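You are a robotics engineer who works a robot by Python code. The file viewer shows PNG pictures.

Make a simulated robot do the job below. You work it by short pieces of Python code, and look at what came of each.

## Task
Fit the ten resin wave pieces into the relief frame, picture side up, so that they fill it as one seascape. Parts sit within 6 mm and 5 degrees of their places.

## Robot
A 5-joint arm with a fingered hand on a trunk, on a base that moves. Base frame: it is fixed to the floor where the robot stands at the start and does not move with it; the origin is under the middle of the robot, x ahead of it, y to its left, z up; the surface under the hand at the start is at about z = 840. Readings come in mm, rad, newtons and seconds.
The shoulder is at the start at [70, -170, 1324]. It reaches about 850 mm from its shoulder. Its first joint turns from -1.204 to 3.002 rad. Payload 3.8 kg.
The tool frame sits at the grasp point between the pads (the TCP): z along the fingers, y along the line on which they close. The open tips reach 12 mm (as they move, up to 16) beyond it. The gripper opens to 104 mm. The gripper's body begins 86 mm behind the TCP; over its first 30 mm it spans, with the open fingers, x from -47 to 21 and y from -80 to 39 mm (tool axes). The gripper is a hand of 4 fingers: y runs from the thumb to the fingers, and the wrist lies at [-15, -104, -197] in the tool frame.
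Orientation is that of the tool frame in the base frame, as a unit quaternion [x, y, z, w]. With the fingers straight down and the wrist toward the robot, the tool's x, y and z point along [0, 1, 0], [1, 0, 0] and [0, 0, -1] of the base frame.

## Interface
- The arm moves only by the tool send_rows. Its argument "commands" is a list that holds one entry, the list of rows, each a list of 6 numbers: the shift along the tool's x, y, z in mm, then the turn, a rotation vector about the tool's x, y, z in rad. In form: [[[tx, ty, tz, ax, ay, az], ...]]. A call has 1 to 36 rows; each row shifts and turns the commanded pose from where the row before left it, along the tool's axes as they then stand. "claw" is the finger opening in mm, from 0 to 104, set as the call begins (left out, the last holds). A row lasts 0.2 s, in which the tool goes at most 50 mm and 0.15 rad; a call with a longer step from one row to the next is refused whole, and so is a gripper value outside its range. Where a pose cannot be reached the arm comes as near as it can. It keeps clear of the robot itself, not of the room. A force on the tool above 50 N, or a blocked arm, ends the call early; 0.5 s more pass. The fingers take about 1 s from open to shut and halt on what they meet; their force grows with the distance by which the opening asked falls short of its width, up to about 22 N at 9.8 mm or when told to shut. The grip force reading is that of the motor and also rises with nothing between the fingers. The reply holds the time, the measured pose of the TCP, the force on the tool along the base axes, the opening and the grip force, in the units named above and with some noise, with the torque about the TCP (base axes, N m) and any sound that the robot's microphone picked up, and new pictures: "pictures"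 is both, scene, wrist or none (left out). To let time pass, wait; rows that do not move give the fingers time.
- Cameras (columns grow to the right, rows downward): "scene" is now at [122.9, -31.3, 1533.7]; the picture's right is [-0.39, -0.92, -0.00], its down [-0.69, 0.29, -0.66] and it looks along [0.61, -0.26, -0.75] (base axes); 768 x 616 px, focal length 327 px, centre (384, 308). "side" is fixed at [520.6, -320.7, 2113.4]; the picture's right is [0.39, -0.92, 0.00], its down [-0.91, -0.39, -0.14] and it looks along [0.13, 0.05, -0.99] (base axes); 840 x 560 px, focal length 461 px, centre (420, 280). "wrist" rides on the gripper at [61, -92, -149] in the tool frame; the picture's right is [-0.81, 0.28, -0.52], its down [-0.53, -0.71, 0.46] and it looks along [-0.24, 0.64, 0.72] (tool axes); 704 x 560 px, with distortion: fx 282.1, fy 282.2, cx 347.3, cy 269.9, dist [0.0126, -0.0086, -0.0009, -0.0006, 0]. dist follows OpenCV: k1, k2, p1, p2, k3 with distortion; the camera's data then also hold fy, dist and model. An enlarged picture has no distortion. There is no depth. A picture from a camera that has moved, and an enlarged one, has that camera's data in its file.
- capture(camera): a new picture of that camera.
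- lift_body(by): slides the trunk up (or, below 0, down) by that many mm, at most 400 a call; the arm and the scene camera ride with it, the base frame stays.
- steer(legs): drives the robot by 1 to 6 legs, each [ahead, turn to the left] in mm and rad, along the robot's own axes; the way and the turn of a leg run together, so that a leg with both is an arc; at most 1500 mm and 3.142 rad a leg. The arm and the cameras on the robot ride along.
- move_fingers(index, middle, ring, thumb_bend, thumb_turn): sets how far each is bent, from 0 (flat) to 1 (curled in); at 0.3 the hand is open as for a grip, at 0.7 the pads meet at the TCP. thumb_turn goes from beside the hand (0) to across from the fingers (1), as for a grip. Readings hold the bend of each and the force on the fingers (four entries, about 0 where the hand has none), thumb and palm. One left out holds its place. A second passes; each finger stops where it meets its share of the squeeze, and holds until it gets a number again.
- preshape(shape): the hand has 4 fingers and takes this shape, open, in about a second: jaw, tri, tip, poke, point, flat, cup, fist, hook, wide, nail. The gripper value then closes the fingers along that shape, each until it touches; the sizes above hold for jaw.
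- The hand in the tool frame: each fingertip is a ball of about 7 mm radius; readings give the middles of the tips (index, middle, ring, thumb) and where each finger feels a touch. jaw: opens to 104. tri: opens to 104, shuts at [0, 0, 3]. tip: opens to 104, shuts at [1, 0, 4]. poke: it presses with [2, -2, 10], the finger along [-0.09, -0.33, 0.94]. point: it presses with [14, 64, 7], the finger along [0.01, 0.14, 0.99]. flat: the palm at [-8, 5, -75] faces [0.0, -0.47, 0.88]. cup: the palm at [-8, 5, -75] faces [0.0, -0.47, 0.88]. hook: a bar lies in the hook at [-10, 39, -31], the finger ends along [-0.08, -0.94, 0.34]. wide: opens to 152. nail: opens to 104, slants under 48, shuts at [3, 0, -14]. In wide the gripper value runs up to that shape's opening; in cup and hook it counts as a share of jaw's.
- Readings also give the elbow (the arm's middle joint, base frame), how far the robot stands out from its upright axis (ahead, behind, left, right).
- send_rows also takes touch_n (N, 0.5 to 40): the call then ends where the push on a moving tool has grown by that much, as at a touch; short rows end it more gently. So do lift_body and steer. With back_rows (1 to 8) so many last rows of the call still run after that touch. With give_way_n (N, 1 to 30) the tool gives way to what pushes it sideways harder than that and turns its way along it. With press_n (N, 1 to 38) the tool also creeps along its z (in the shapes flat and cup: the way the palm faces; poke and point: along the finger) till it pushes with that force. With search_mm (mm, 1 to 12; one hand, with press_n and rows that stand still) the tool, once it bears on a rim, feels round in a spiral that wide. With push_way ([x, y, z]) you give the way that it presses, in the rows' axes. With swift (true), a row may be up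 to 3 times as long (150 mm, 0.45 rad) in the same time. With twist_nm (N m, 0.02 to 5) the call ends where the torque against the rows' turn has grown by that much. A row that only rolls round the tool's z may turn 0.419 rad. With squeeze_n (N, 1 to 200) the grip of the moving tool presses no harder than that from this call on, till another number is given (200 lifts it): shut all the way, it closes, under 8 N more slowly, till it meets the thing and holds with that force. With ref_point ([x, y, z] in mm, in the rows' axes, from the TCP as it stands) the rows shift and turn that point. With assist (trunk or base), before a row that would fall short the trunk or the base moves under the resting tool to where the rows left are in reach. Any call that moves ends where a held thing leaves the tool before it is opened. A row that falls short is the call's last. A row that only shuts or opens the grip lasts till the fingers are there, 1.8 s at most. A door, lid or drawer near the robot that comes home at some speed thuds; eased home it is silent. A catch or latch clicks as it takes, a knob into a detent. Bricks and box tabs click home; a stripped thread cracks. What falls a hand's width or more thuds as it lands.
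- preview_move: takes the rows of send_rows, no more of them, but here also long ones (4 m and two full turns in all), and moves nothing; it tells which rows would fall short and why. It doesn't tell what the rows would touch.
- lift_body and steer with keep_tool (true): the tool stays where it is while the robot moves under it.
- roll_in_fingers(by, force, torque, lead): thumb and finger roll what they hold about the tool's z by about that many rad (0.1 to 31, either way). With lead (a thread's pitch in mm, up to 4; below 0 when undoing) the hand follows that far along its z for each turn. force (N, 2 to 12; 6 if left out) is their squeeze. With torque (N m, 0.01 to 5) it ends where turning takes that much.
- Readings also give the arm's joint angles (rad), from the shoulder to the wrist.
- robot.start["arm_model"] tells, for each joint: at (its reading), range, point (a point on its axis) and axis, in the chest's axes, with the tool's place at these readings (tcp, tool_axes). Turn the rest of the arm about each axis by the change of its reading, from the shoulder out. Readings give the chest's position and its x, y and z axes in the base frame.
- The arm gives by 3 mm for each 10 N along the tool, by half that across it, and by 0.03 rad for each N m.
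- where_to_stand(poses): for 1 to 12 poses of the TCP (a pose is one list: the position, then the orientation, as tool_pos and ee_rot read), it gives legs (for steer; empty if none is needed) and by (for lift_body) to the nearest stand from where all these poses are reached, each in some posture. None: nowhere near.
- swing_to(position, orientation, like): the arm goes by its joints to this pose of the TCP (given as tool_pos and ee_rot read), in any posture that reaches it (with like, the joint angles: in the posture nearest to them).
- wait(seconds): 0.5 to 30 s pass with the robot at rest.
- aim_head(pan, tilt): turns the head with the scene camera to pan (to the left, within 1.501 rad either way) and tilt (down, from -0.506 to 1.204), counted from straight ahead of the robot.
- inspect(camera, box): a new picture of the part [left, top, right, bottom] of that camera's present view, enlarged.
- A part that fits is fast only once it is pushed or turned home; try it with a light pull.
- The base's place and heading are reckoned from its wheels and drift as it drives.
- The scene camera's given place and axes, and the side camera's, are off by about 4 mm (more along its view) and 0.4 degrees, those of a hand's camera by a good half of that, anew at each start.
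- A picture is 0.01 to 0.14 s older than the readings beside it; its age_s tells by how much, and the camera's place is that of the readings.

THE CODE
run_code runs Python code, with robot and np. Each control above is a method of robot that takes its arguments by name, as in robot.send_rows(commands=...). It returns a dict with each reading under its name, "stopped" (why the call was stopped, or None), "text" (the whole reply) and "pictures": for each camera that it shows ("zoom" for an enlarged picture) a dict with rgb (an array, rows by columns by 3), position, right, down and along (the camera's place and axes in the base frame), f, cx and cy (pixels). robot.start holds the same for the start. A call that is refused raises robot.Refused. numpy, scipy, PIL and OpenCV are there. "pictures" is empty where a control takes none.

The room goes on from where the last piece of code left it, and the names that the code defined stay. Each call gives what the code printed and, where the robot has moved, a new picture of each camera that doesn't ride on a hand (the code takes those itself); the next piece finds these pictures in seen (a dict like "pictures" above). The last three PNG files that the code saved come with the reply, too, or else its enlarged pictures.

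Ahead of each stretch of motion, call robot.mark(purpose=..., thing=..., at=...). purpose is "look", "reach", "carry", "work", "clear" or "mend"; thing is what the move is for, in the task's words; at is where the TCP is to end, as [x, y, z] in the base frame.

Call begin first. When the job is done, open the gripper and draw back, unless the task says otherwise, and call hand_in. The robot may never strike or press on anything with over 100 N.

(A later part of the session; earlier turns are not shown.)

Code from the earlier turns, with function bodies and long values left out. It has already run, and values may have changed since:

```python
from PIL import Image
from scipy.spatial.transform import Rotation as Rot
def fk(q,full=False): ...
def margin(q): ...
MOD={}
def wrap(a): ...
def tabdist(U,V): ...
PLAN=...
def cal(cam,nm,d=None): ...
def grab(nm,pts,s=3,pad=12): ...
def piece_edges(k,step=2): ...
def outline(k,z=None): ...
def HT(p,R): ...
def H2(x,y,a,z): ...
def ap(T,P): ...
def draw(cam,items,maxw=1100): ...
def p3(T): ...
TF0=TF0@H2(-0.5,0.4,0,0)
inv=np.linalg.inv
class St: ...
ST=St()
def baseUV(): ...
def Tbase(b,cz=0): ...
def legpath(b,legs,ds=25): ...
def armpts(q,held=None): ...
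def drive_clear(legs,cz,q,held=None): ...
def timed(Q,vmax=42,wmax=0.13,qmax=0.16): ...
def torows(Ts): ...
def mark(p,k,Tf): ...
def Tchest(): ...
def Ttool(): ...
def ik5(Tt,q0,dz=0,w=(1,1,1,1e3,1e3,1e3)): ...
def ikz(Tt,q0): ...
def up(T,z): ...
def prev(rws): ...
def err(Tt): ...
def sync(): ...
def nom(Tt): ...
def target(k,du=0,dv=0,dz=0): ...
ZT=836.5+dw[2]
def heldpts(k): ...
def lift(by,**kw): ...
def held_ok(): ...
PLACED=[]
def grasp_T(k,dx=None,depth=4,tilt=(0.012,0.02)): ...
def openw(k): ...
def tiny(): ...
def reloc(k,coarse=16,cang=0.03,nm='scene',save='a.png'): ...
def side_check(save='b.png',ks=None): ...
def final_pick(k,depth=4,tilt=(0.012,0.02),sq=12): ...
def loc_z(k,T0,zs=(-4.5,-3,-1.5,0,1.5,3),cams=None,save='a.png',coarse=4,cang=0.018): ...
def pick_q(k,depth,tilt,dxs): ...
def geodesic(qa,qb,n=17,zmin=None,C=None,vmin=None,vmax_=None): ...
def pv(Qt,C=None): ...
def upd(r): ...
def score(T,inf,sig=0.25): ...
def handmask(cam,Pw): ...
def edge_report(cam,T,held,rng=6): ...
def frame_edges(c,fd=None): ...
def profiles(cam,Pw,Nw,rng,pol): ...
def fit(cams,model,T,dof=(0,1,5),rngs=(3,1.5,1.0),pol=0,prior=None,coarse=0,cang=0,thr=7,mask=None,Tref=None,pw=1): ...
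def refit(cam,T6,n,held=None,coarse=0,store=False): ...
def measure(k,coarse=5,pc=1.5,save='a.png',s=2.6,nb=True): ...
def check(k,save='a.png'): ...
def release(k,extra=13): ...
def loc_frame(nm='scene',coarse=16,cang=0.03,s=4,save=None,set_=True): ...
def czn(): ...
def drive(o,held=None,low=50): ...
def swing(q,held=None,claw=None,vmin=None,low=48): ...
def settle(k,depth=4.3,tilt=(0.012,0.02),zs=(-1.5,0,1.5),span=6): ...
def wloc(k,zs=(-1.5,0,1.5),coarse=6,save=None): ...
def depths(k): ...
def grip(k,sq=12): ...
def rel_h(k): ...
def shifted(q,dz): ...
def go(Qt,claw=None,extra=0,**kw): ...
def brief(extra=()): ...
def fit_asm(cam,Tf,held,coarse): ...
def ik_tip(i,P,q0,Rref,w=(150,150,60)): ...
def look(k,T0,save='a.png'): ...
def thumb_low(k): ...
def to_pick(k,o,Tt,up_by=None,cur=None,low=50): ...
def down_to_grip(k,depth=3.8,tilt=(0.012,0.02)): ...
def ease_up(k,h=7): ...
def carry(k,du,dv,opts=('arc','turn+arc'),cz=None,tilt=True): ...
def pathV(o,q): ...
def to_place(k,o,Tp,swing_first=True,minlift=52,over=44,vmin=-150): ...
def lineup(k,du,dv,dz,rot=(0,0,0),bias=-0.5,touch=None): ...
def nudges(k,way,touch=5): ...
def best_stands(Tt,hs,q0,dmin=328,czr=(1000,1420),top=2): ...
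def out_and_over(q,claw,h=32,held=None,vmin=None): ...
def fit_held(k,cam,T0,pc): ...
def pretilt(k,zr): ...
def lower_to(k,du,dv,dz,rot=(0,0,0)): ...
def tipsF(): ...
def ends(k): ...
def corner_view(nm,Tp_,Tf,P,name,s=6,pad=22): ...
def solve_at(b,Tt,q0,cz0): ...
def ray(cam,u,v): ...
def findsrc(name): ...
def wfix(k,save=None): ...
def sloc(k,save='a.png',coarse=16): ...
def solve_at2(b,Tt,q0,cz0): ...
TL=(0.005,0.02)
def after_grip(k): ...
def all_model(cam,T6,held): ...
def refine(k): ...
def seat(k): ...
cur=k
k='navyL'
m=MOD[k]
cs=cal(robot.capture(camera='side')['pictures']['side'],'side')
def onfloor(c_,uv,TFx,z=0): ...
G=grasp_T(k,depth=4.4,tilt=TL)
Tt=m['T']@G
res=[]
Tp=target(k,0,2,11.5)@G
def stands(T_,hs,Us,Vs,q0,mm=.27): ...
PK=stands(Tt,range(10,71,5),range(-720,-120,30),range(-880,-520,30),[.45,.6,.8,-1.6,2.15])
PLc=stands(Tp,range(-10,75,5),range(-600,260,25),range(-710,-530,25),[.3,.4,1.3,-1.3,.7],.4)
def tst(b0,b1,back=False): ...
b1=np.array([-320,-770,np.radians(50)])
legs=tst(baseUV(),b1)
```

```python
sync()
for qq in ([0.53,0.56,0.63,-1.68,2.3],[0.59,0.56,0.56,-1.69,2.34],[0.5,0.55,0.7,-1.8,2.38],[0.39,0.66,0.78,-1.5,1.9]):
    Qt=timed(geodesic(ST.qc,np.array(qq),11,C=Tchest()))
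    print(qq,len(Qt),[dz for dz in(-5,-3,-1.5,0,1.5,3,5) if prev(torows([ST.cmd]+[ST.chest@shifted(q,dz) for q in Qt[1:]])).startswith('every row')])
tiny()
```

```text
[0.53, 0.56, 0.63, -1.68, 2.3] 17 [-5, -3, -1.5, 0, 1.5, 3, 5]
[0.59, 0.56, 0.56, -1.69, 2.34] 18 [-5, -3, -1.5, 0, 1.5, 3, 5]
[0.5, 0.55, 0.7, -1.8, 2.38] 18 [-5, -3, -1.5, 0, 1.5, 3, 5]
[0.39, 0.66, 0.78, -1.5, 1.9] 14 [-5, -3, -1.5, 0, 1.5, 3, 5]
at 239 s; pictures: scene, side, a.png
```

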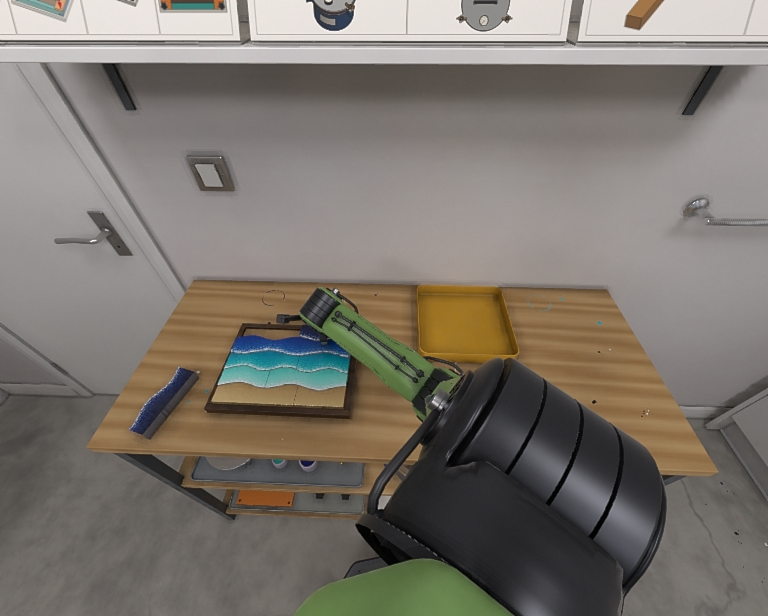

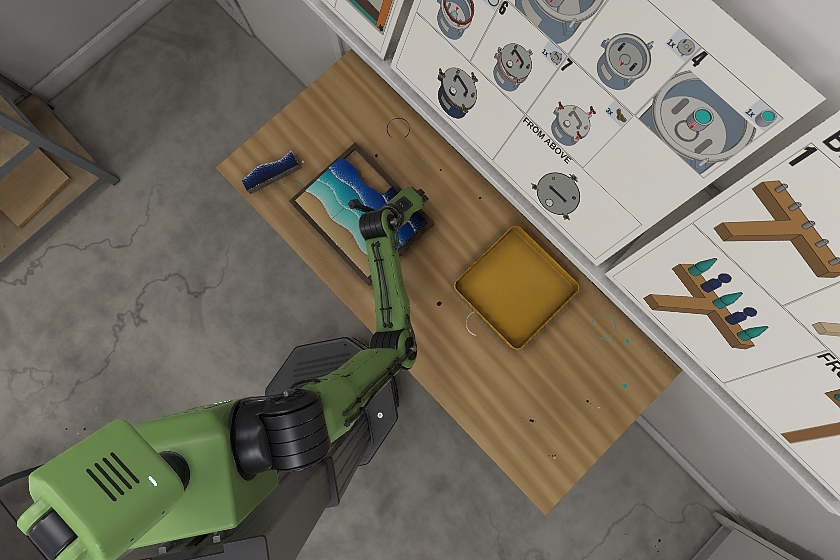

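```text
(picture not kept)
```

```python
b1=np.array([-295,-772,np.radians(52)]); q,cz=solve_at2(b1,Tt,np.array([.55,.57,.6,-1.68,2.3]),1400); print(q,cz)
o=dict(legs=tst(baseUV(),b1),q=q,cz=cz,b=b1); print(o['legs'])
by=cz+50-czn(); mark('clear',cur,up(Ttool(),by)); lift(by); mark('reach',k,Tt); drive(o); ST.TF[2,3]=ZT
n=loc_frame(coarse=24,cang=0.04); T,inf=sloc(k,coarse=8); side_check()
```

```text
[ 0.56  0.56  0.6  -1.69  2.32] 1403.586466181792
[[0, 0.9155], [643.1, 0], [0, -1.014]]
t 241.3  | tool [ 79.7  86.8 162.1] yaw 3.2 | base [ 309. -551.] 57.6 cz 1454.0 | F [-0.7, 0.2, 0.0] w 56.0 0.0
  drive: wall,low,shelf,table [170. 150. 141. 346.]
t 249.9  | tool [-460.9 -115.3  163.9] yaw -2.4 | base [-294. -774.] 52.4 cz 1453.0 | F [-0.6, -0.2, 0.5] w 56.0 0.1
scene frame moved by [-4.64  0.24] -0.04 deg inl 216 [256]
  scene: navyL [-0.65  0.07 -0.  ] 130 [367]
side: frame [ 0.05 -0.12] -0.00 288 [372]
   sandS [ 0.95 -0.02] 0.07 inl 199 [200] | held [0.93 0.58]
   sandL [ 0.47 -0.6 ] 0.01 inl 199 [265] | held [ 0.45 -0.53]
   aquaS [-0.25 -0.39] 0.50 inl 144 [190] | held [-0.3 -0.3]
   aquaL [ 0.45 -0.23] -0.07 inl 215 [256] | held [0.38 0.07]
   tealS [ 0.99 -0.89] 0.01 inl 165 [198] | held [0.7 0. ]
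   tealL [ 0.05 -0.55] 0.09 inl 205 [251] | held [ 0.  -0.5]
   blueS [-1.02 -0.61] -0.18 inl 155 [163] | held [-1.   -0.75]
   blueL [-0.67 -0.92] -0.11 inl 236 [269] | held [-1.05 -0.8 ]
   navyS [-0.8  -0.14] -0.21 inl 174 [208] | held [-1.23  0.78]
at 250 s; pictures: scene, side, a.png, b.png
```

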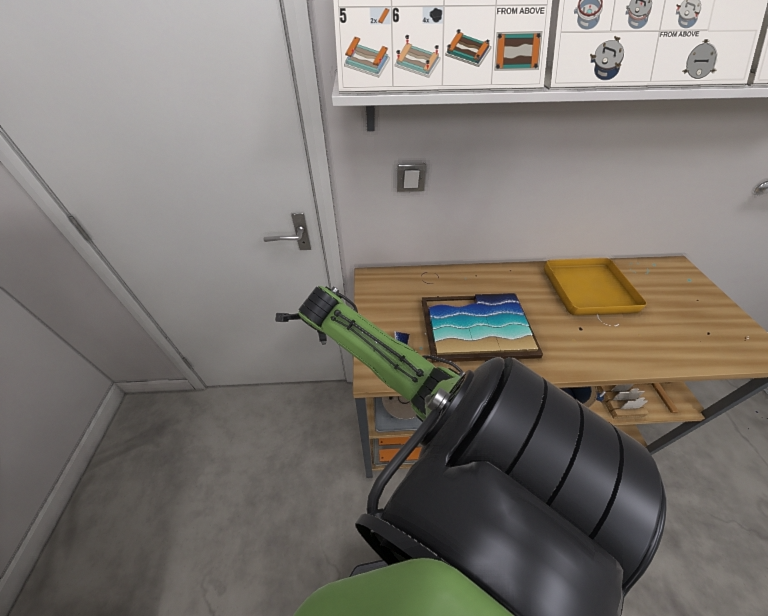

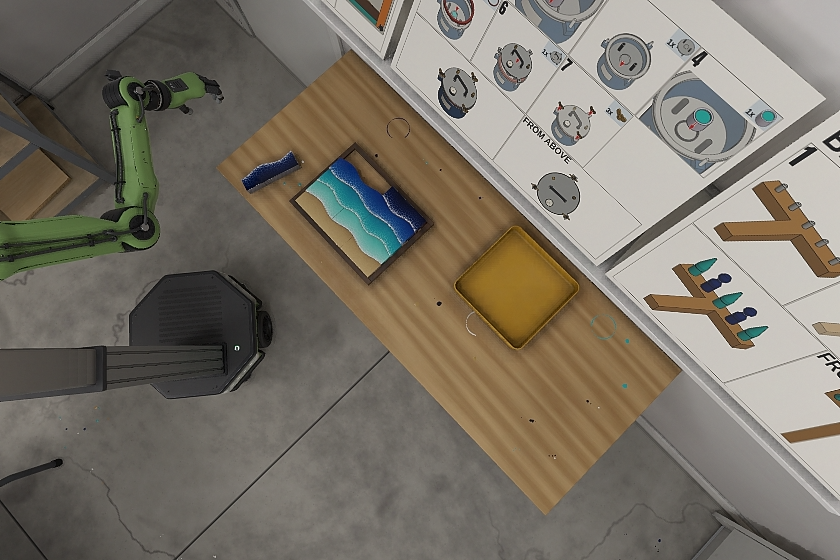

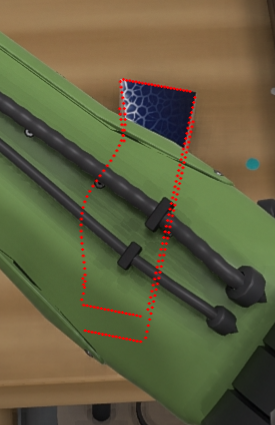

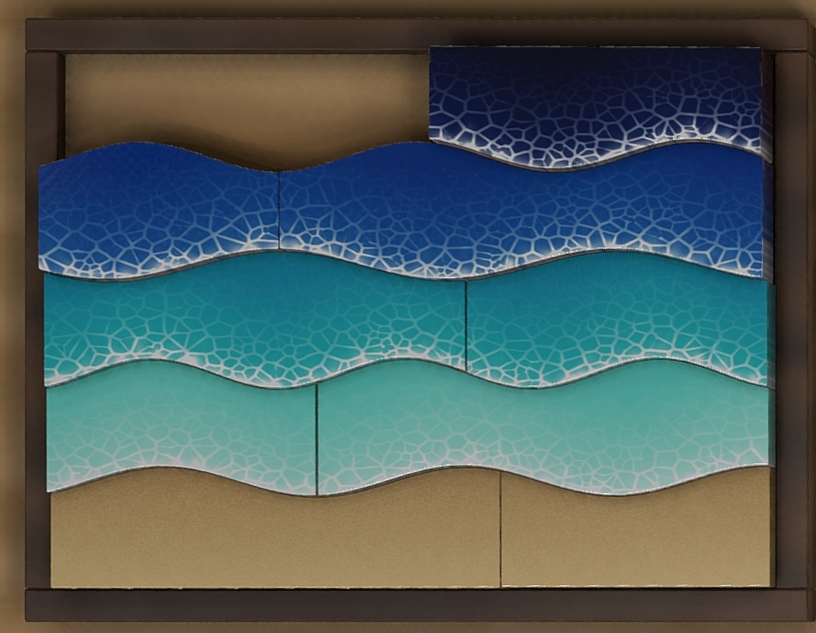

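```python
for n_,(du,dv,a) in dict(sandS=(.95,0,.07),sandL=(.47,-.6,0),aquaS=(-.25,-.39,.5),aquaL=(.45,-.23,-.07),tealS=(1,-.8,0),tealL=(0.05,-.55,.09),blueS=(-1,-.6,-.18),blueL=(-.7,-.8,-.1),navyS=(-.85,0.1,-.2)).items(): MOD[n_]['T']=target(n_,du,dv)@H2(0,0,np.radians(a),0)
sync(); ST.Ep[:]=[0,0,1.5]; ST.ER=np.eye(3); q,dz=ikz(nom(Tt),o['q']); print(q,dz)
if not -64<dz<-36:
    q,e=ik5(nom(up(Tt,46)),o['q'],w=(1,1,1,300,300,300)); print(q,e[:3],np.degrees(e[3:]))
swing(q,claw=openw(k),low=45); wfix(k,'a.png'); wfix(k); print(G[:3,3]); err(Tt)
```

```text
[ 0.56  0.56  0.6  -1.7   2.32] -55.607389744481914
  swing rows 16 wall,low,shelf [322.  66. 183.] least V -116.0
t 254.3  | tool [-268.3 -109.1   83. ] yaw -105.1 | base [-289. -774.] 52.4 cz 1453.0 | F [-0.2, -0.5, 0.1] w 68.8 0.0
   [(-2, 112), (-1, 125), (0, 144), (1, 155), (2, 155)] [194] [-1.05 -1.53  0.  ]
   depths [-46.99 -46.82 -50.39 -48.99] tool [ 1.57 -2.03 80.97] table 841.8
   [(-2, 144), (-1, 156), (0, 157), (1, 147), (2, 129)] [193] [-0.03 -0.02 -0.  ]
   depths [-46.99 -46.82 -50.39 -48.99] tool [ 1.6  -2.01 80.97] table 841.8
[ 0.   -1.88 27.64]
   error to aim (U,V,z) [-0.55 -1.51 53.33] deg [0.1  0.09 0.07]
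at 254 s; pictures: scene, side, a.png
```

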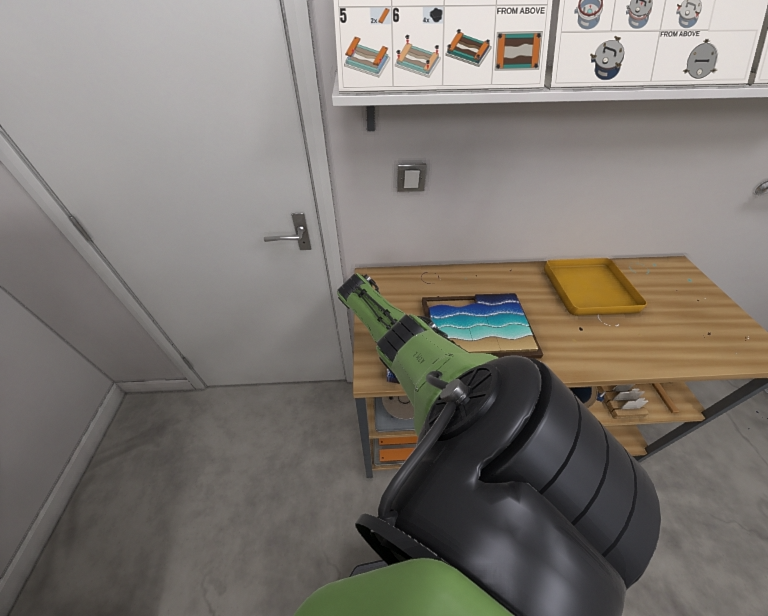

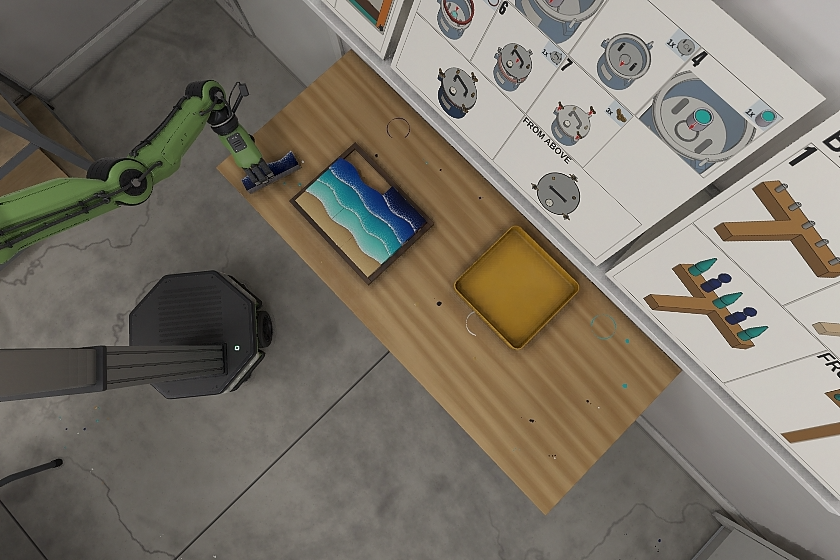

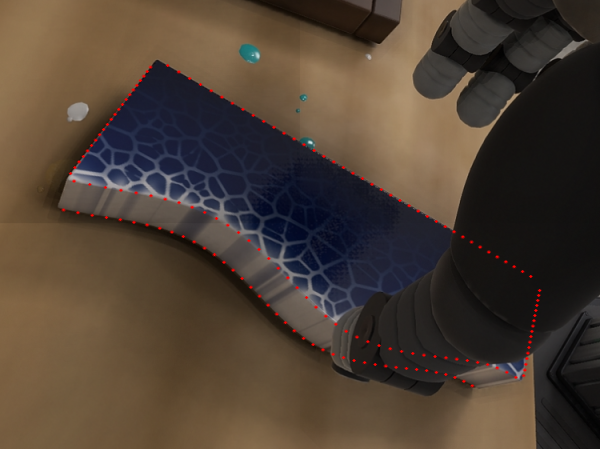

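```python
lift(depths(k)[3]-6.0); wfix(k,'a.png'); d=depths(k); assert 3.6<d[3]<7
grip(k); mark('carry',k,target(k,0,2,12)@inv(ST.G))
ok=ease_up(k); print(ok, ST.r['finger forces'], thumb_low(k), rel_h(k), ST.G)
zr=rel_h(k); Tp=target(k,-2,3,zr)@inv(ST.G); b0=baseUV(); print(b0)
for U,V,h in [(25,-685,43),(50,-685,47),(75,-685,50),(75,-660,50),(100,-685,54),(125,-660,56),(150,-660,60),(0,-700,38)]:
    s=solve_at(np.array([U,V,np.radians(h)]),Tp,np.array([.4,.45,1.0,-1.0,.8]),1400); print(U,V,h,round(s[0],2),s[1:],round(margin(s[1]),2),tst(b0,np.array([U,V,np.radians(h)]),True))
```

```text
t 255.6  | tool [-267.2 -110.4   26.5] yaw -105.2 | base [-288. -775.] 52.3 cz 1398.0 | F [0.1, 0.1, -0.3] w 68.8 0.0
   [(-2, 140), (-1, 158), (0, 149), (1, 133), (2, 113)] [200] [-0.19  0.29  0.  ]
   depths [6.54 6.7  3.13 4.42] tool [ 1.63 -2.52 27.5 ] table 840.8
t 257.4  | tool [-266.1 -110.6   27.2] yaw -105.4 | base [-290. -776.] 52.3 cz 1398.0 | F [0.7, -0.7, 0.0] w 42.1 12.0
    fingertips [[6.0, 26.1, 4.8], [-10.3, 25.2, 3.5], [-28.5, 25.8, -0.3], [0.6, -32.1, 3.1]]
    finger forces [5.6, 3.7, 1.9, 0.1, 11.0, 0.0]
  pushed by [-0.64 -1.39] -1.6
navyL in hand moved by [0.06 0.38 0.21] [ 1.13 -0.44 -0.13] score [132, 116, 116] of [147]
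  touch in piece [[-5.3, 22.6, 23.0], [12.1, 22.4, 22.0], [28.5, 22.1, 26.0], [3.8, -26.3, 25.2]] h 29.5
t 259.2  | tool [-269.  -107.5   33.7] yaw -105.4 | base [-290. -776.] 52.2 cz 1398.0 | F [0.9, 0.4, -1.8] w 41.7 11.9
   [5.6, 3.8, 1.9, 0.1, 10.9, 0.0] [[6.0, 26.1, 4.8], [-11.9, 26.2, 3.7], [-28.5, 25.8, -0.3], [0.6, -32.1, 3.1]]
navyL in hand moved by [ 0.41 -1.48  0.79] [-1.8   0.23  0.67] score [119, 119, 115, 113, 101] of [147]
True [5.6, 3.8, 1.9, 0.1, 10.9, 0.0] 13.94315512204156 13.15684487795844 [[-1.   -0.02  0.02  1.07]
 [-0.02  1.    0.01 -1.26]
 [-0.02  0.01 -1.   26.23]
 [ 0.    0.    0.    1.  ]]
[-290.09 -775.56    0.91]
25 -685 43 0.0 (array([ 0.7 ,  0.41,  0.58, -0.73,  0.56]), 1405) 0.55 [[0, 0.9393], [-327.8, 0], [0, -1.1002]]
50 -685 47 0.0 (array([ 0.68,  0.44,  0.57, -0.73,  0.62]), 1408) 0.54 [[0, 0.9197], [-351.9, 0], [0, -1.0107]]
75 -685 50 0.0 (array([ 0.67,  0.47,  0.61, -0.78,  0.66]), 1399) 0.58 [[0, 0.9026], [-376.2, 0], [0, -0.9413]]
75 -660 50 0.0 (array([ 0.54,  0.46,  0.82, -0.88,  0.72]), 1404) 0.79 [[0, 0.966], [-382.9, 0], [0, -1.0047]]
100 -685 54 0.0 (array([ 0.67,  0.5 ,  0.56, -0.76,  0.71]), 1403) 0.53 [[0, 0.8875], [-400.5, 0], [0, -0.8564]]
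125 -660 56 0.0 (array([ 0.54,  0.51,  0.83, -0.93,  0.8 ]), 1391) 0.8 [[0, 0.9309], [-430.9, 0], [0, -0.8649]]
150 -660 60 0.0 (array([ 0.55,  0.54,  0.75, -0.89,  0.85]), 1399) 0.72 [[0, 0.9162], [-455.0, 0], [0, -0.7804]]
0 -700 38 0.0 (array([ 0.79,  0.37,  0.52, -0.74,  0.47]), 1379) 0.49 [[0, 0.9142], [-299.8, 0], [0, -1.1624]]
at 259 s; pictures: scene, side, a.png
```

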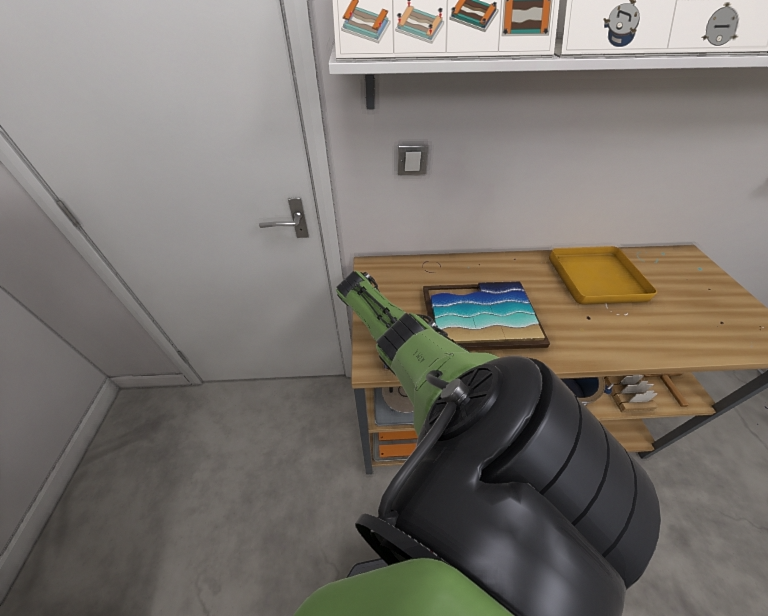

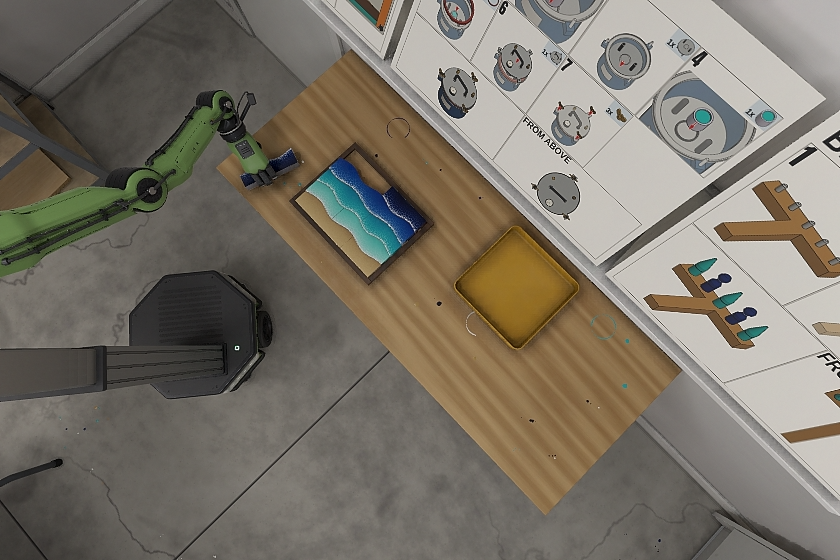

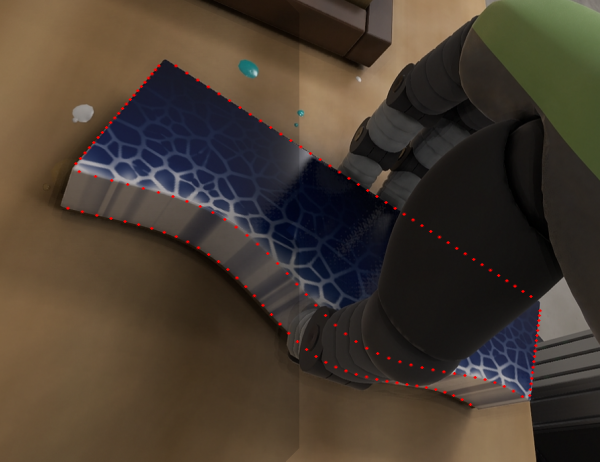

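```python
Tp=target(k,-1.5,3.0,14.5)@inv(ST.G); b1=np.array([138,-662,np.radians(58)]); q,cz=solve_at2(b1,Tp,np.array([.55,.52,.8,-.9,.82]),1395); print(q,cz)
o=dict(legs=tst(baseUV(),b1,True),q=q,cz=cz,b=b1); print(o['legs']); mark('carry',k,Tp)
lift(60); assert held_ok(); T0=ST.tool@ST.G; cam=grab('wrist',ap(T0,np.vstack([outline(k),outline(k,0)])),s=3,pad=30); T=fit_held(k,cam,T0,2); d=inv(T0)@T; print(ST.r['finger forces'],ST.r['touch'])
assert Rot.from_matrix(d[:3,:3]).magnitude()<0.05 and d[2,3]>-1.8
P_,rad=armpts(ST.q,heldpts(k)); print('least U',min((ap(Tbase(b,czn()),P_)[:,0]-rad).min() for b in legpath(baseUV(),o['legs'])))
drive(o,heldpts(k),low=55); assert held_ok(); ST.TF[2,3]=ZT; n=loc_frame(coarse=20,cang=0.04); assert n>80
sync(); q,dz=ikz(nom(Tp),o['q']); print(q,dz); tiny()
```

```text
[ 0.55  0.53  0.78 -0.9   0.82] 1396.6506933487567
[[0, 0.9187], [-442.9, 0], [0, -0.8178]]
t 260.5  | tool [-270.9 -106.9   93.2] yaw -105.4 | base [-290. -776.] 52.2 cz 1458.0 | F [0.4, 0.2, -1.6] w 41.1 12.0
navyL in hand moved by [ 0.22 -0.01  0.07] [0.03 0.09 0.53] score [121, 121, 121, 109, 108] of [147]
[5.5, 3.8, 2.1, 0.1, 11.2, 0.1] [[5.9, 20.6, 4.3], [-10.3, 21.4, 3.7], [-27.9, 20.4, -0.2], [-0.5, -26.8, 3.5]]
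least U -956.280465137896
  drive: wall,low,shelf,table [218.  69. 163. 455.]
t 268.0  | tool [103.7   4.9  94.8] yaw -100.0 | base [ 143. -664.] 57.4 cz 1456.0 | F [-0.1, 0.4, -2.5] w 41.2 12.6
scene frame moved by [14.99 -2.72] -1.11 deg inl 209 [291]
[ 0.53  0.53  0.79 -0.91  0.83] -56.414545483576696
at 268 s; pictures: scene, side, a.png
```

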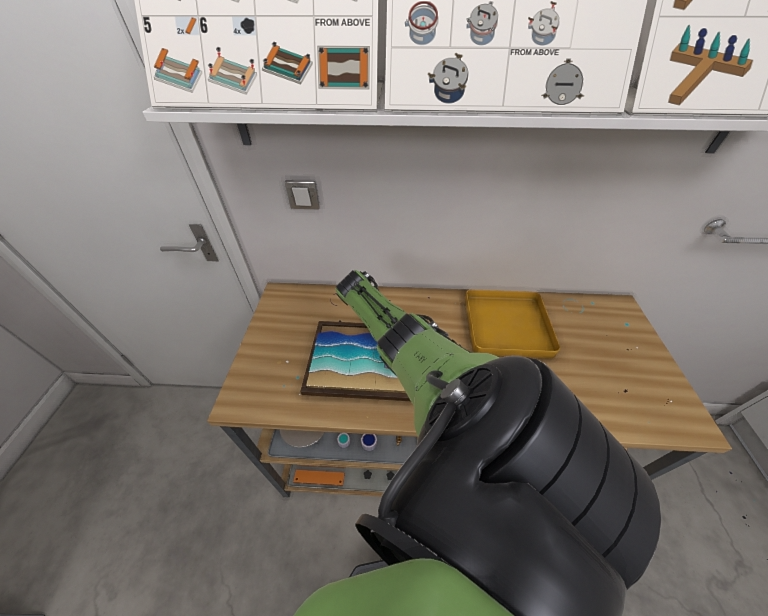

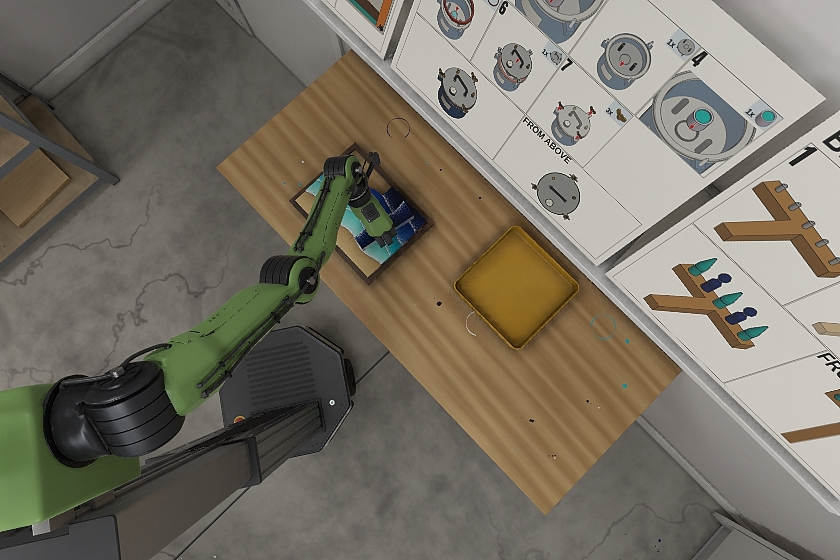

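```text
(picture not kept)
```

```python
swing(q,heldpts(k),low=57); assert held_ok(); ST.useasm=True; measure(k,pc=2.5,save=None); refine(k); ends(k); print(rel_h(k))
```

```text
swing rows 16 wall,low,shelf [165.  69. 162.] least V 9.0
t 271.6  | tool [-66.7  90.9 110. ] yaw 1.1 | base [ 141. -659.] 58.5 cz 1456.0 | F [-0.5, -0.2, -3.1] w 41.8 12.1
navyL in hand moved by [ 0.16  0.49 -1.09] [ 0.22 -2.1  -0.39] score [126, 126, 126, 125, 115] of [147]
frame moved by [ 0.48 -4.29  0.56] [0.02 0.01 0.16] score [41, 41, 40, 'all', 154] of [571]
   blueS off its place [-0.9   0.66] -0.42 deg score 65 of 163 | before [-1.  -0.6]
   blueL off its place [-0.81  0.24] -0.21 deg score 97 of 269 | before [-0.7 -0.8]
   navyS off its place [-0.76  0.57] -0.31 deg score 49 of 161 | before [-0.85  0.1 ]
>> navyL to its place: U 0.23 V 6.34 z 67.81 deg [-0.28 -2.15 -0.46]
-2 295 [1151] [ 0.77  2.52 70.34] [ 0.28 -2.27 -0.84]
-1 481 [1150] [-0.09  1.72 67.77] [-0.78 -2.16 -0.16]
0 436 [1150] [ 0.01  1.77 67.35] [-0.57 -2.25 -0.33]
1 475 [1150] [ 0.32  2.31 66.86] [-0.4  -2.35 -0.74]
2 383 [1145] [ 2.04  2.55 64.76] [-0.33 -2.54 -0.68]
  bottom corners [[-149.6, 64.0, 65.1], [-149.5, 111.7, 64.4], [11.8, 74.0, 71.0], [11.9, 111.2, 70.5]]
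11.989587306081381
at 272 s; pictures: scene, side, a.png
```

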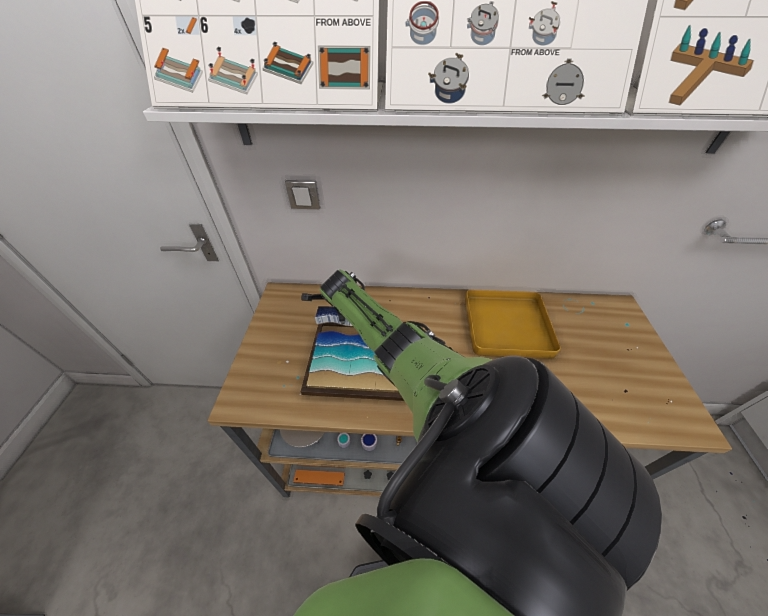

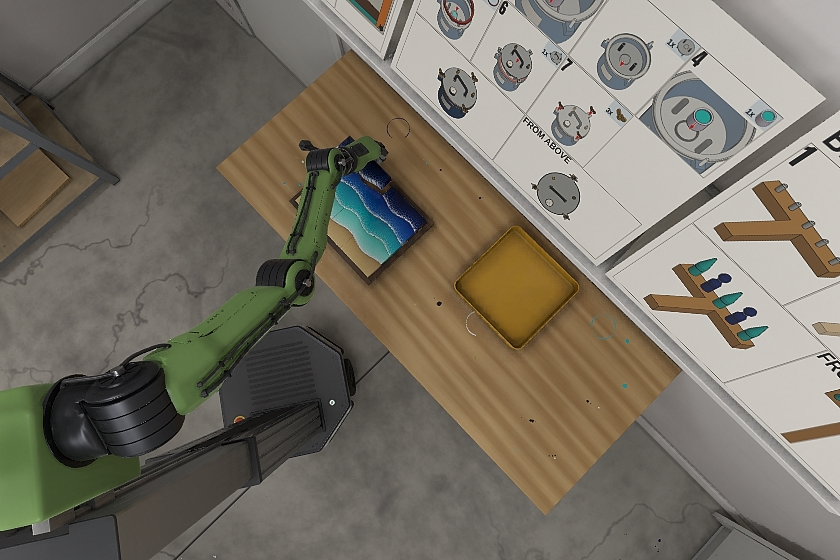

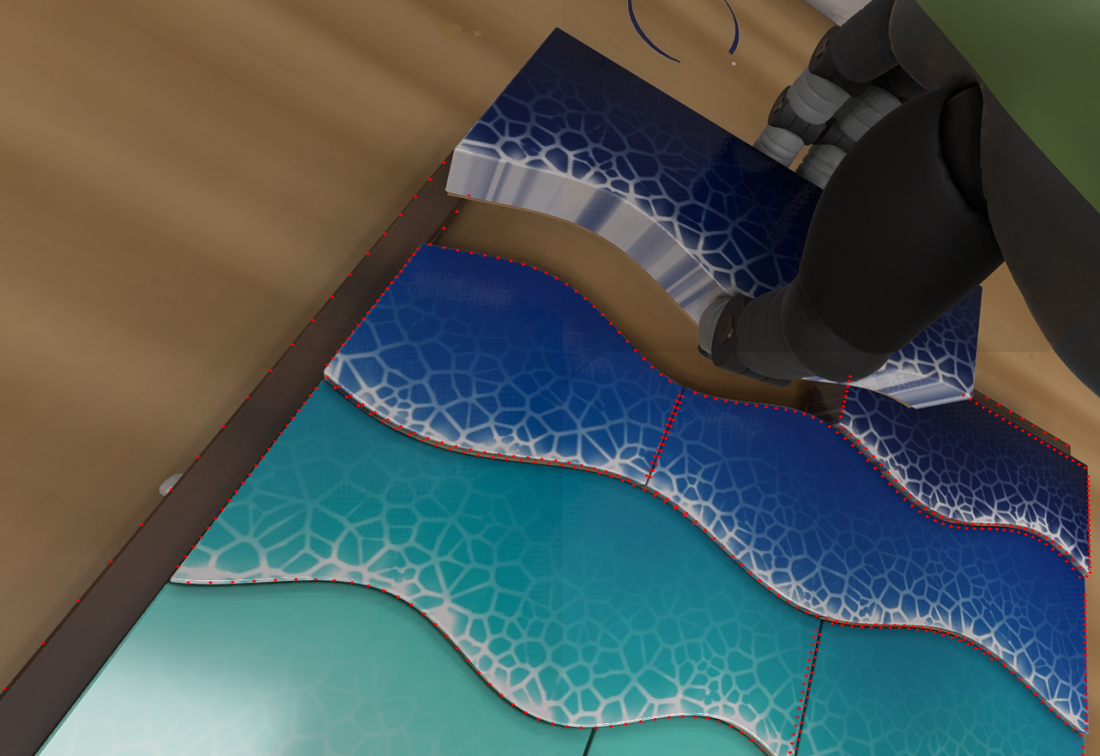

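```python
def refine(k,save='a.png',zs=(-2,-1,0,1,2)):
    cam=ST.cam; Tpw=ST.T6@ST.rel; mod=all_model(cam,ST.T6,(k,ST.rel)); out=[]
    for z in zs:
        T,inf=fit([cam],mod,ST.T6@H2(0,0,0,z),coarse=4,cang=0.006,rngs=(1.0,),mask=handmask)
        T,inf=fit([cam],mod,T,dof=range(6),prior=(5,5,3,.006,.006,.1),rngs=(1.3,1.0,0.8,0.7),mask=handmask); out.append((score(T,inf),T)); r=inv(T)@Tpw
        print(z,round(score(T,inf)),inf['of'],(r[:3,3]-target(k)[:3,3]).round(2),np.degrees(Rot.from_matrix(r[:3,:3]).as_rotvec()).round(2))
    T6=max(out,key=lambda t:t[0])[1]; ST.T6=T6; ST.rel=inv(T6)@Tpw; Tl=H2(*p3(T6),T6[2,3]); pt=np.r_[ST.rel[:2,3],20]; Tl[:3,3]+=ap(T6,pt)-ap(Tl,pt); ST.TF=Tl
    if save: Image.fromarray(draw(cam,[(ap(T6,mod[0][::2]),(255,0,0)),(ap(Tpw,piece_edges(k)[0][::2]),(0,255,0))],1000)).save(save)
refine(k,None,(-1,0,1))
lower_to(k,-3.3,3.6,16.0,rot=(0,-0.015,0)); measure(k,save=None,nb=False); refine(k); ends(k); print(tipsF(),rel_h(k))
```

```text
-1 674 [1137] [ 0.23  1.36 67.7 ] [-0.5  -2.15 -0.44]
0 674 [1137] [ 0.23  1.36 67.7 ] [-0.49 -2.15 -0.44]
1 674 [1137] [ 0.23  1.36 67.69] [-0.5  -2.15 -0.44]
  exact: height after arm 57.8 trunk -41.8 [ 0.55  0.52  0.73 -0.83  0.84]
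t 272.6  | tool [-69.6  93.1 100.6] yaw 1.3 | base [ 139. -660.] 58.4 cz 1456.0 | F [0.9, -0.5, -2.1] w 41.8 12.0
t 273.7  | tool [-69.1  92.4  58. ] yaw 1.3 | base [ 139. -660.] 58.4 cz 1414.0 | F [0.4, -0.5, -2.6] w 40.6 12.4
navyL in hand moved by [ 0.23  0.99 -0.34] [ 2.74 -0.47  0.26] score [124, 113, 101] of [147]
Traceback (most recent call last):
  File "code66", line 23, in fit
    P,N=get(cam,T); Pw=ap(T,P); Nw=N@T[:3,:3].T; s,G,n,k=profiles(cam,Pw,Nw,rng,pol)
                                                         ~~~~~~~~^^^^^^^^^^^^^^^^^^^
  File "code65", line 14, in profiles
    g=sum(sm(n+t*a)-sm(-n+t*a) for a in(-3,-1,1,3))/4; lum=g[...,:3].sum(-1)/1.73
      ~~~^^^^^^^^^^^^^^^^^^^^^^^^^^^^^^^^^^^^^^^^^^
  File "code65", line 14, in <genexpr>
    g=sum(sm(n+t*a)-sm(-n+t*a) for a in(-3,-1,1,3))/4; lum=g[...,:3].sum(-1)/1.73
          ~~^^^^^^^
  File "code65", line 13, in sm
    q=(uv+o[:,None,:]).astype(np.float32); return cv2.remap(cam['g'],q[...,0],q[...,1],cv2.INTER_LINEAR)
                                                  ~~~~~~~~~^^^^^^^^^^^^^^^^^^^^^^^^^^^^^^^^^^^^^^^^^^^^^
cv2.error: OpenCV(4.12.0) /io/opencv/modules/imgproc/src/imgwarp.cpp:1703: error: (-215:Assertion failed) !_map1.empty() in function 'remap'
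at 274 s; pictures: scene, side, 1733_zoom.png, 1734_zoom.png, 1735_zoom.png
```

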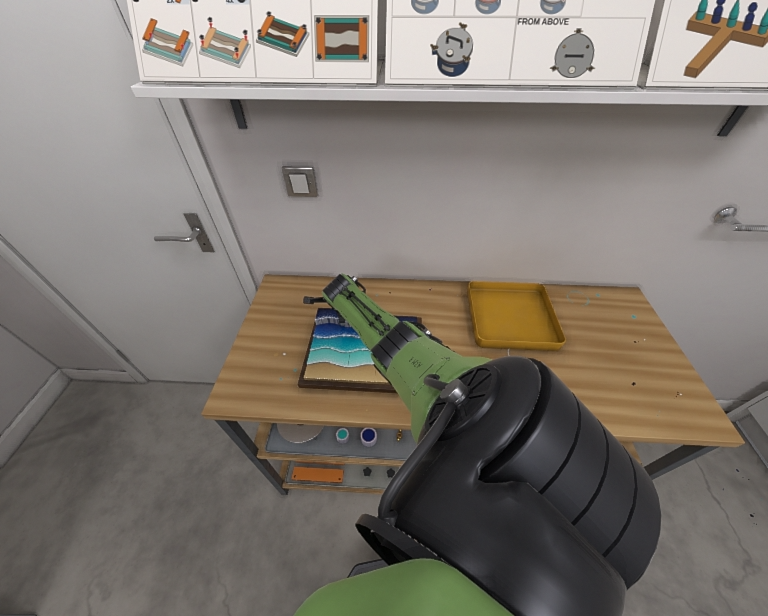

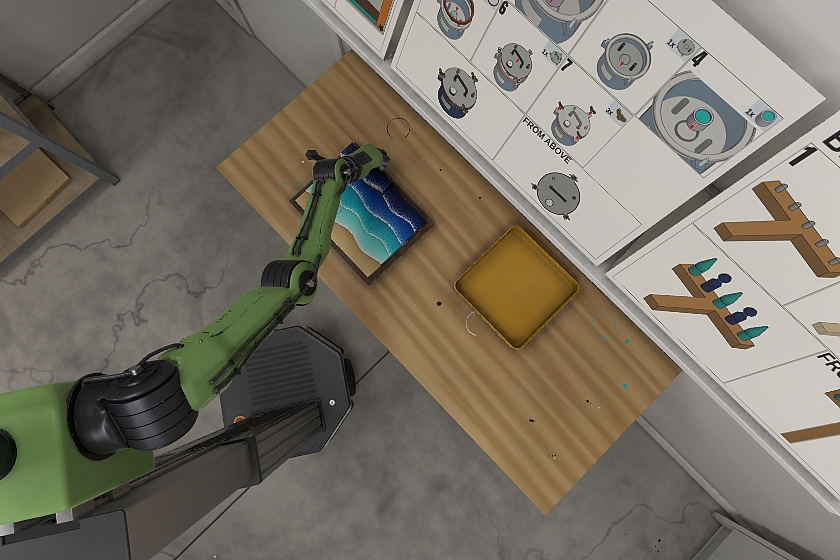

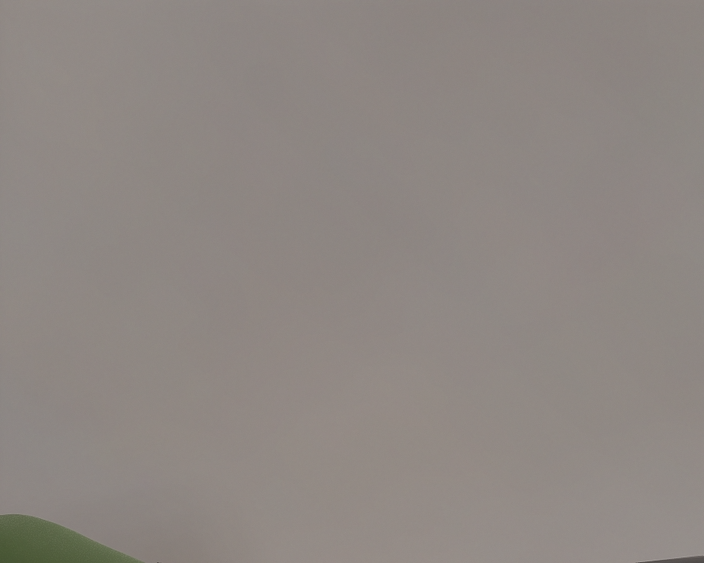

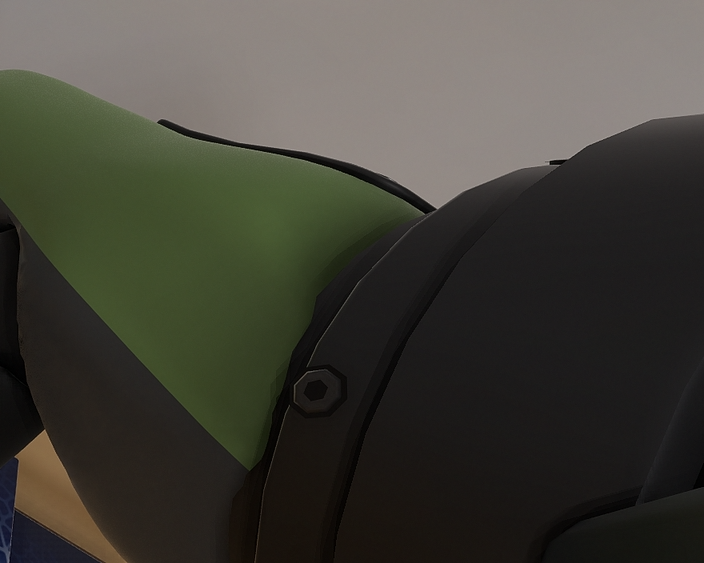

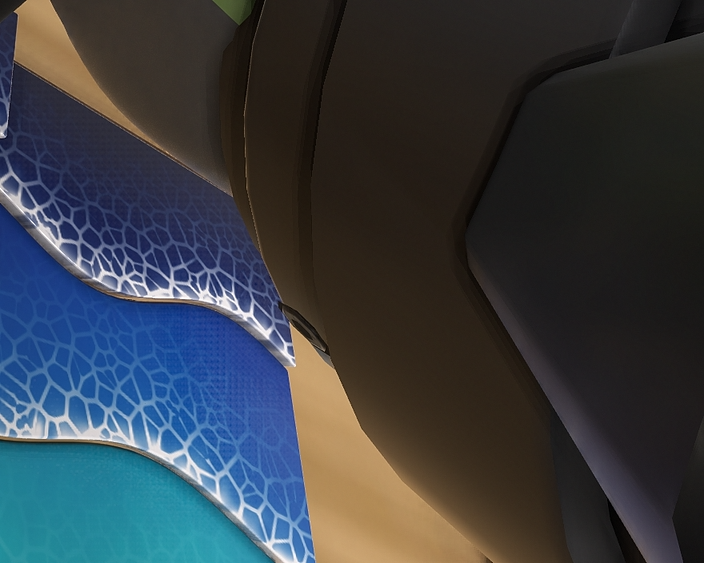

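```python
def measure2(k,pc=1.5,save='a.png',zs=(-1,0,1)):
    P_=np.array([[u,v,30] for u in(-175,140) for v in(-40,130)],float)
    cam=grab('wrist',np.vstack([ap(ST.TF,P_),ap(ST.tool@ST.G,outline(k))]),s=2.8,pad=10)
    Tp_=fit_held(k,cam,ST.tool@ST.G,pc); ST.G=inv(ST.tool)@Tp_; ST.cam=cam; ST.T6=ST.TF.copy(); ST.rel=inv(ST.TF)@Tp_; refine(k,save,zs); ends(k); print(tipsF(),rel_h(k))
measure2(k,2.0)
```

```text
navyL in hand moved by [-0.03 -0.86  0.5 ] [-0.52  0.63 -0.03] score [133, 133, 126, 126, 107] of [149]
-1 553 [1082] [-2.7   4.37 16.55] [ 2.07 -0.63  0.37]
0 555 [1082] [-2.71  4.38 16.56] [ 2.08 -0.63  0.37]
1 554 [1082] [-2.7   4.38 16.56] [ 2.08 -0.63  0.37]
  bottom corners [[-152.0, 66.0, 14.7], [-152.3, 113.6, 16.4], [9.4, 77.3, 16.9], [9.1, 114.6, 18.2]]
[[-76.2 119.   39.4]
 [-58.3 118.4  40.8]
 [-42.8 120.   42. ]
 [-68.4  61.   40.6]] 10.67629643700045
at 274 s; pictures: a.png
```

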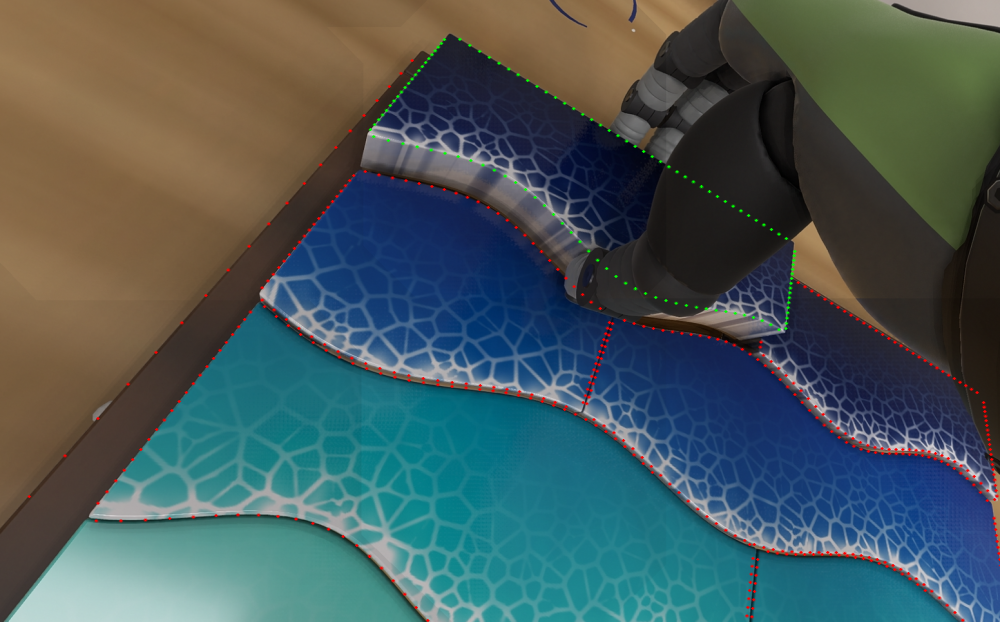

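```python
nudges(k,[(1.3,1.6,14.2,(0.025,-0.015,0)),(0.9,0.8,12.7,(0.025,-0.07,0))],touch=5)
MOD['navyS']['T']=target('navyS',0.2,0.1); measure2(k,2.0)
```

```text
left over [-0.2  0.  -0.1] [ 0.3 -0.1 -0. ]
  left over [ 1.4 -0.3  0.8] [-2.   0.9  0.3]
t 275.2  | tool [-65.3  89.5  55.7] yaw 1.2 | base [ 141. -659.] 58.5 cz 1414.0 | F [2.0, 1.7, -1.9] w 40.4 12.1
   [5.7, 5.4, 1.6, 0.0, 11.1, 0.0]
navyL in hand moved by [-1.08  0.62  0.05] [ 0.57  1.8  -0.31] score [133, 123, 122, 91, 87] of [147]
-1 494 [1082] [ 0.96  0.36 13.47] [ 0.49 -1.14 -0.21]
0 501 [1082] [ 0.94  0.38 13.46] [ 0.57 -1.13 -0.21]
1 512 [1082] [ 0.94  0.39 13.46] [ 0.6  -1.14 -0.21]
  bottom corners [[-148.6, 62.8, 11.6], [-148.5, 110.4, 12.1], [12.9, 72.5, 14.9], [13.0, 109.8, 15.3]]
[[-72.2 115.4  34.9]
 [-54.8 115.9  37.3]
 [-38.9 116.4  38.9]
 [-66.1  57.9  37.8]] 11.388533653458497
at 275 s; pictures: scene, side, a.png
```

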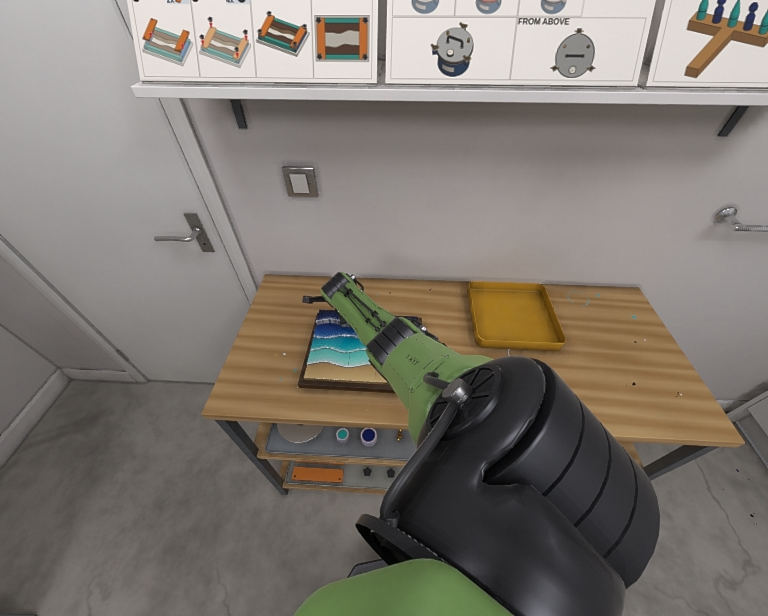

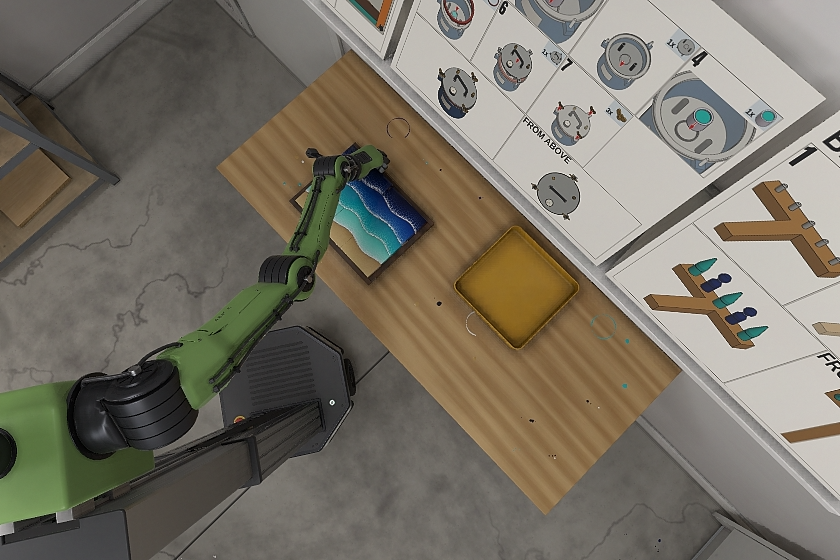

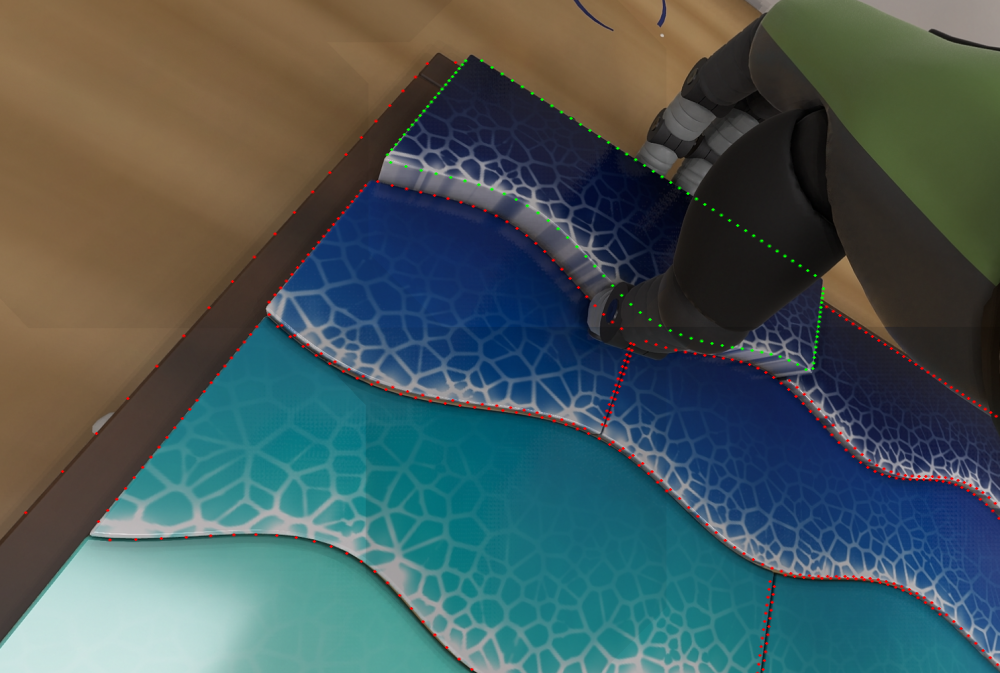

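```python
mark('clear',k,up(Ttool(),40)); upd(robot.send_rows(commands=[[[0]*6]],claw=56)); brief(['finger forces'])
MOD['navyS']['T']=target('navyS',0.3,0.1); seat(k)
```

```text
t 276.6  | tool [-66.7  90.1  55.8] yaw 1.1 | base [ 139. -659.] 58.4 cz 1414.0 | F [-0.1, 0.2, -0.5] w 55.5 0.1
    finger forces [0.1, 0.0, 0.0, 0.0, 0.0, 0.0]
[496, 563, 482]
>> navyL flat [ 0.79  0.19 -0.  ] [-0.   -0.    0.03] score 112 [155]
>> navyL free [0.57 0.11 0.7 ] [ 0.52 -0.28 -0.03] score 141 [155]
at 277 s; pictures: scene, side, a.png
```

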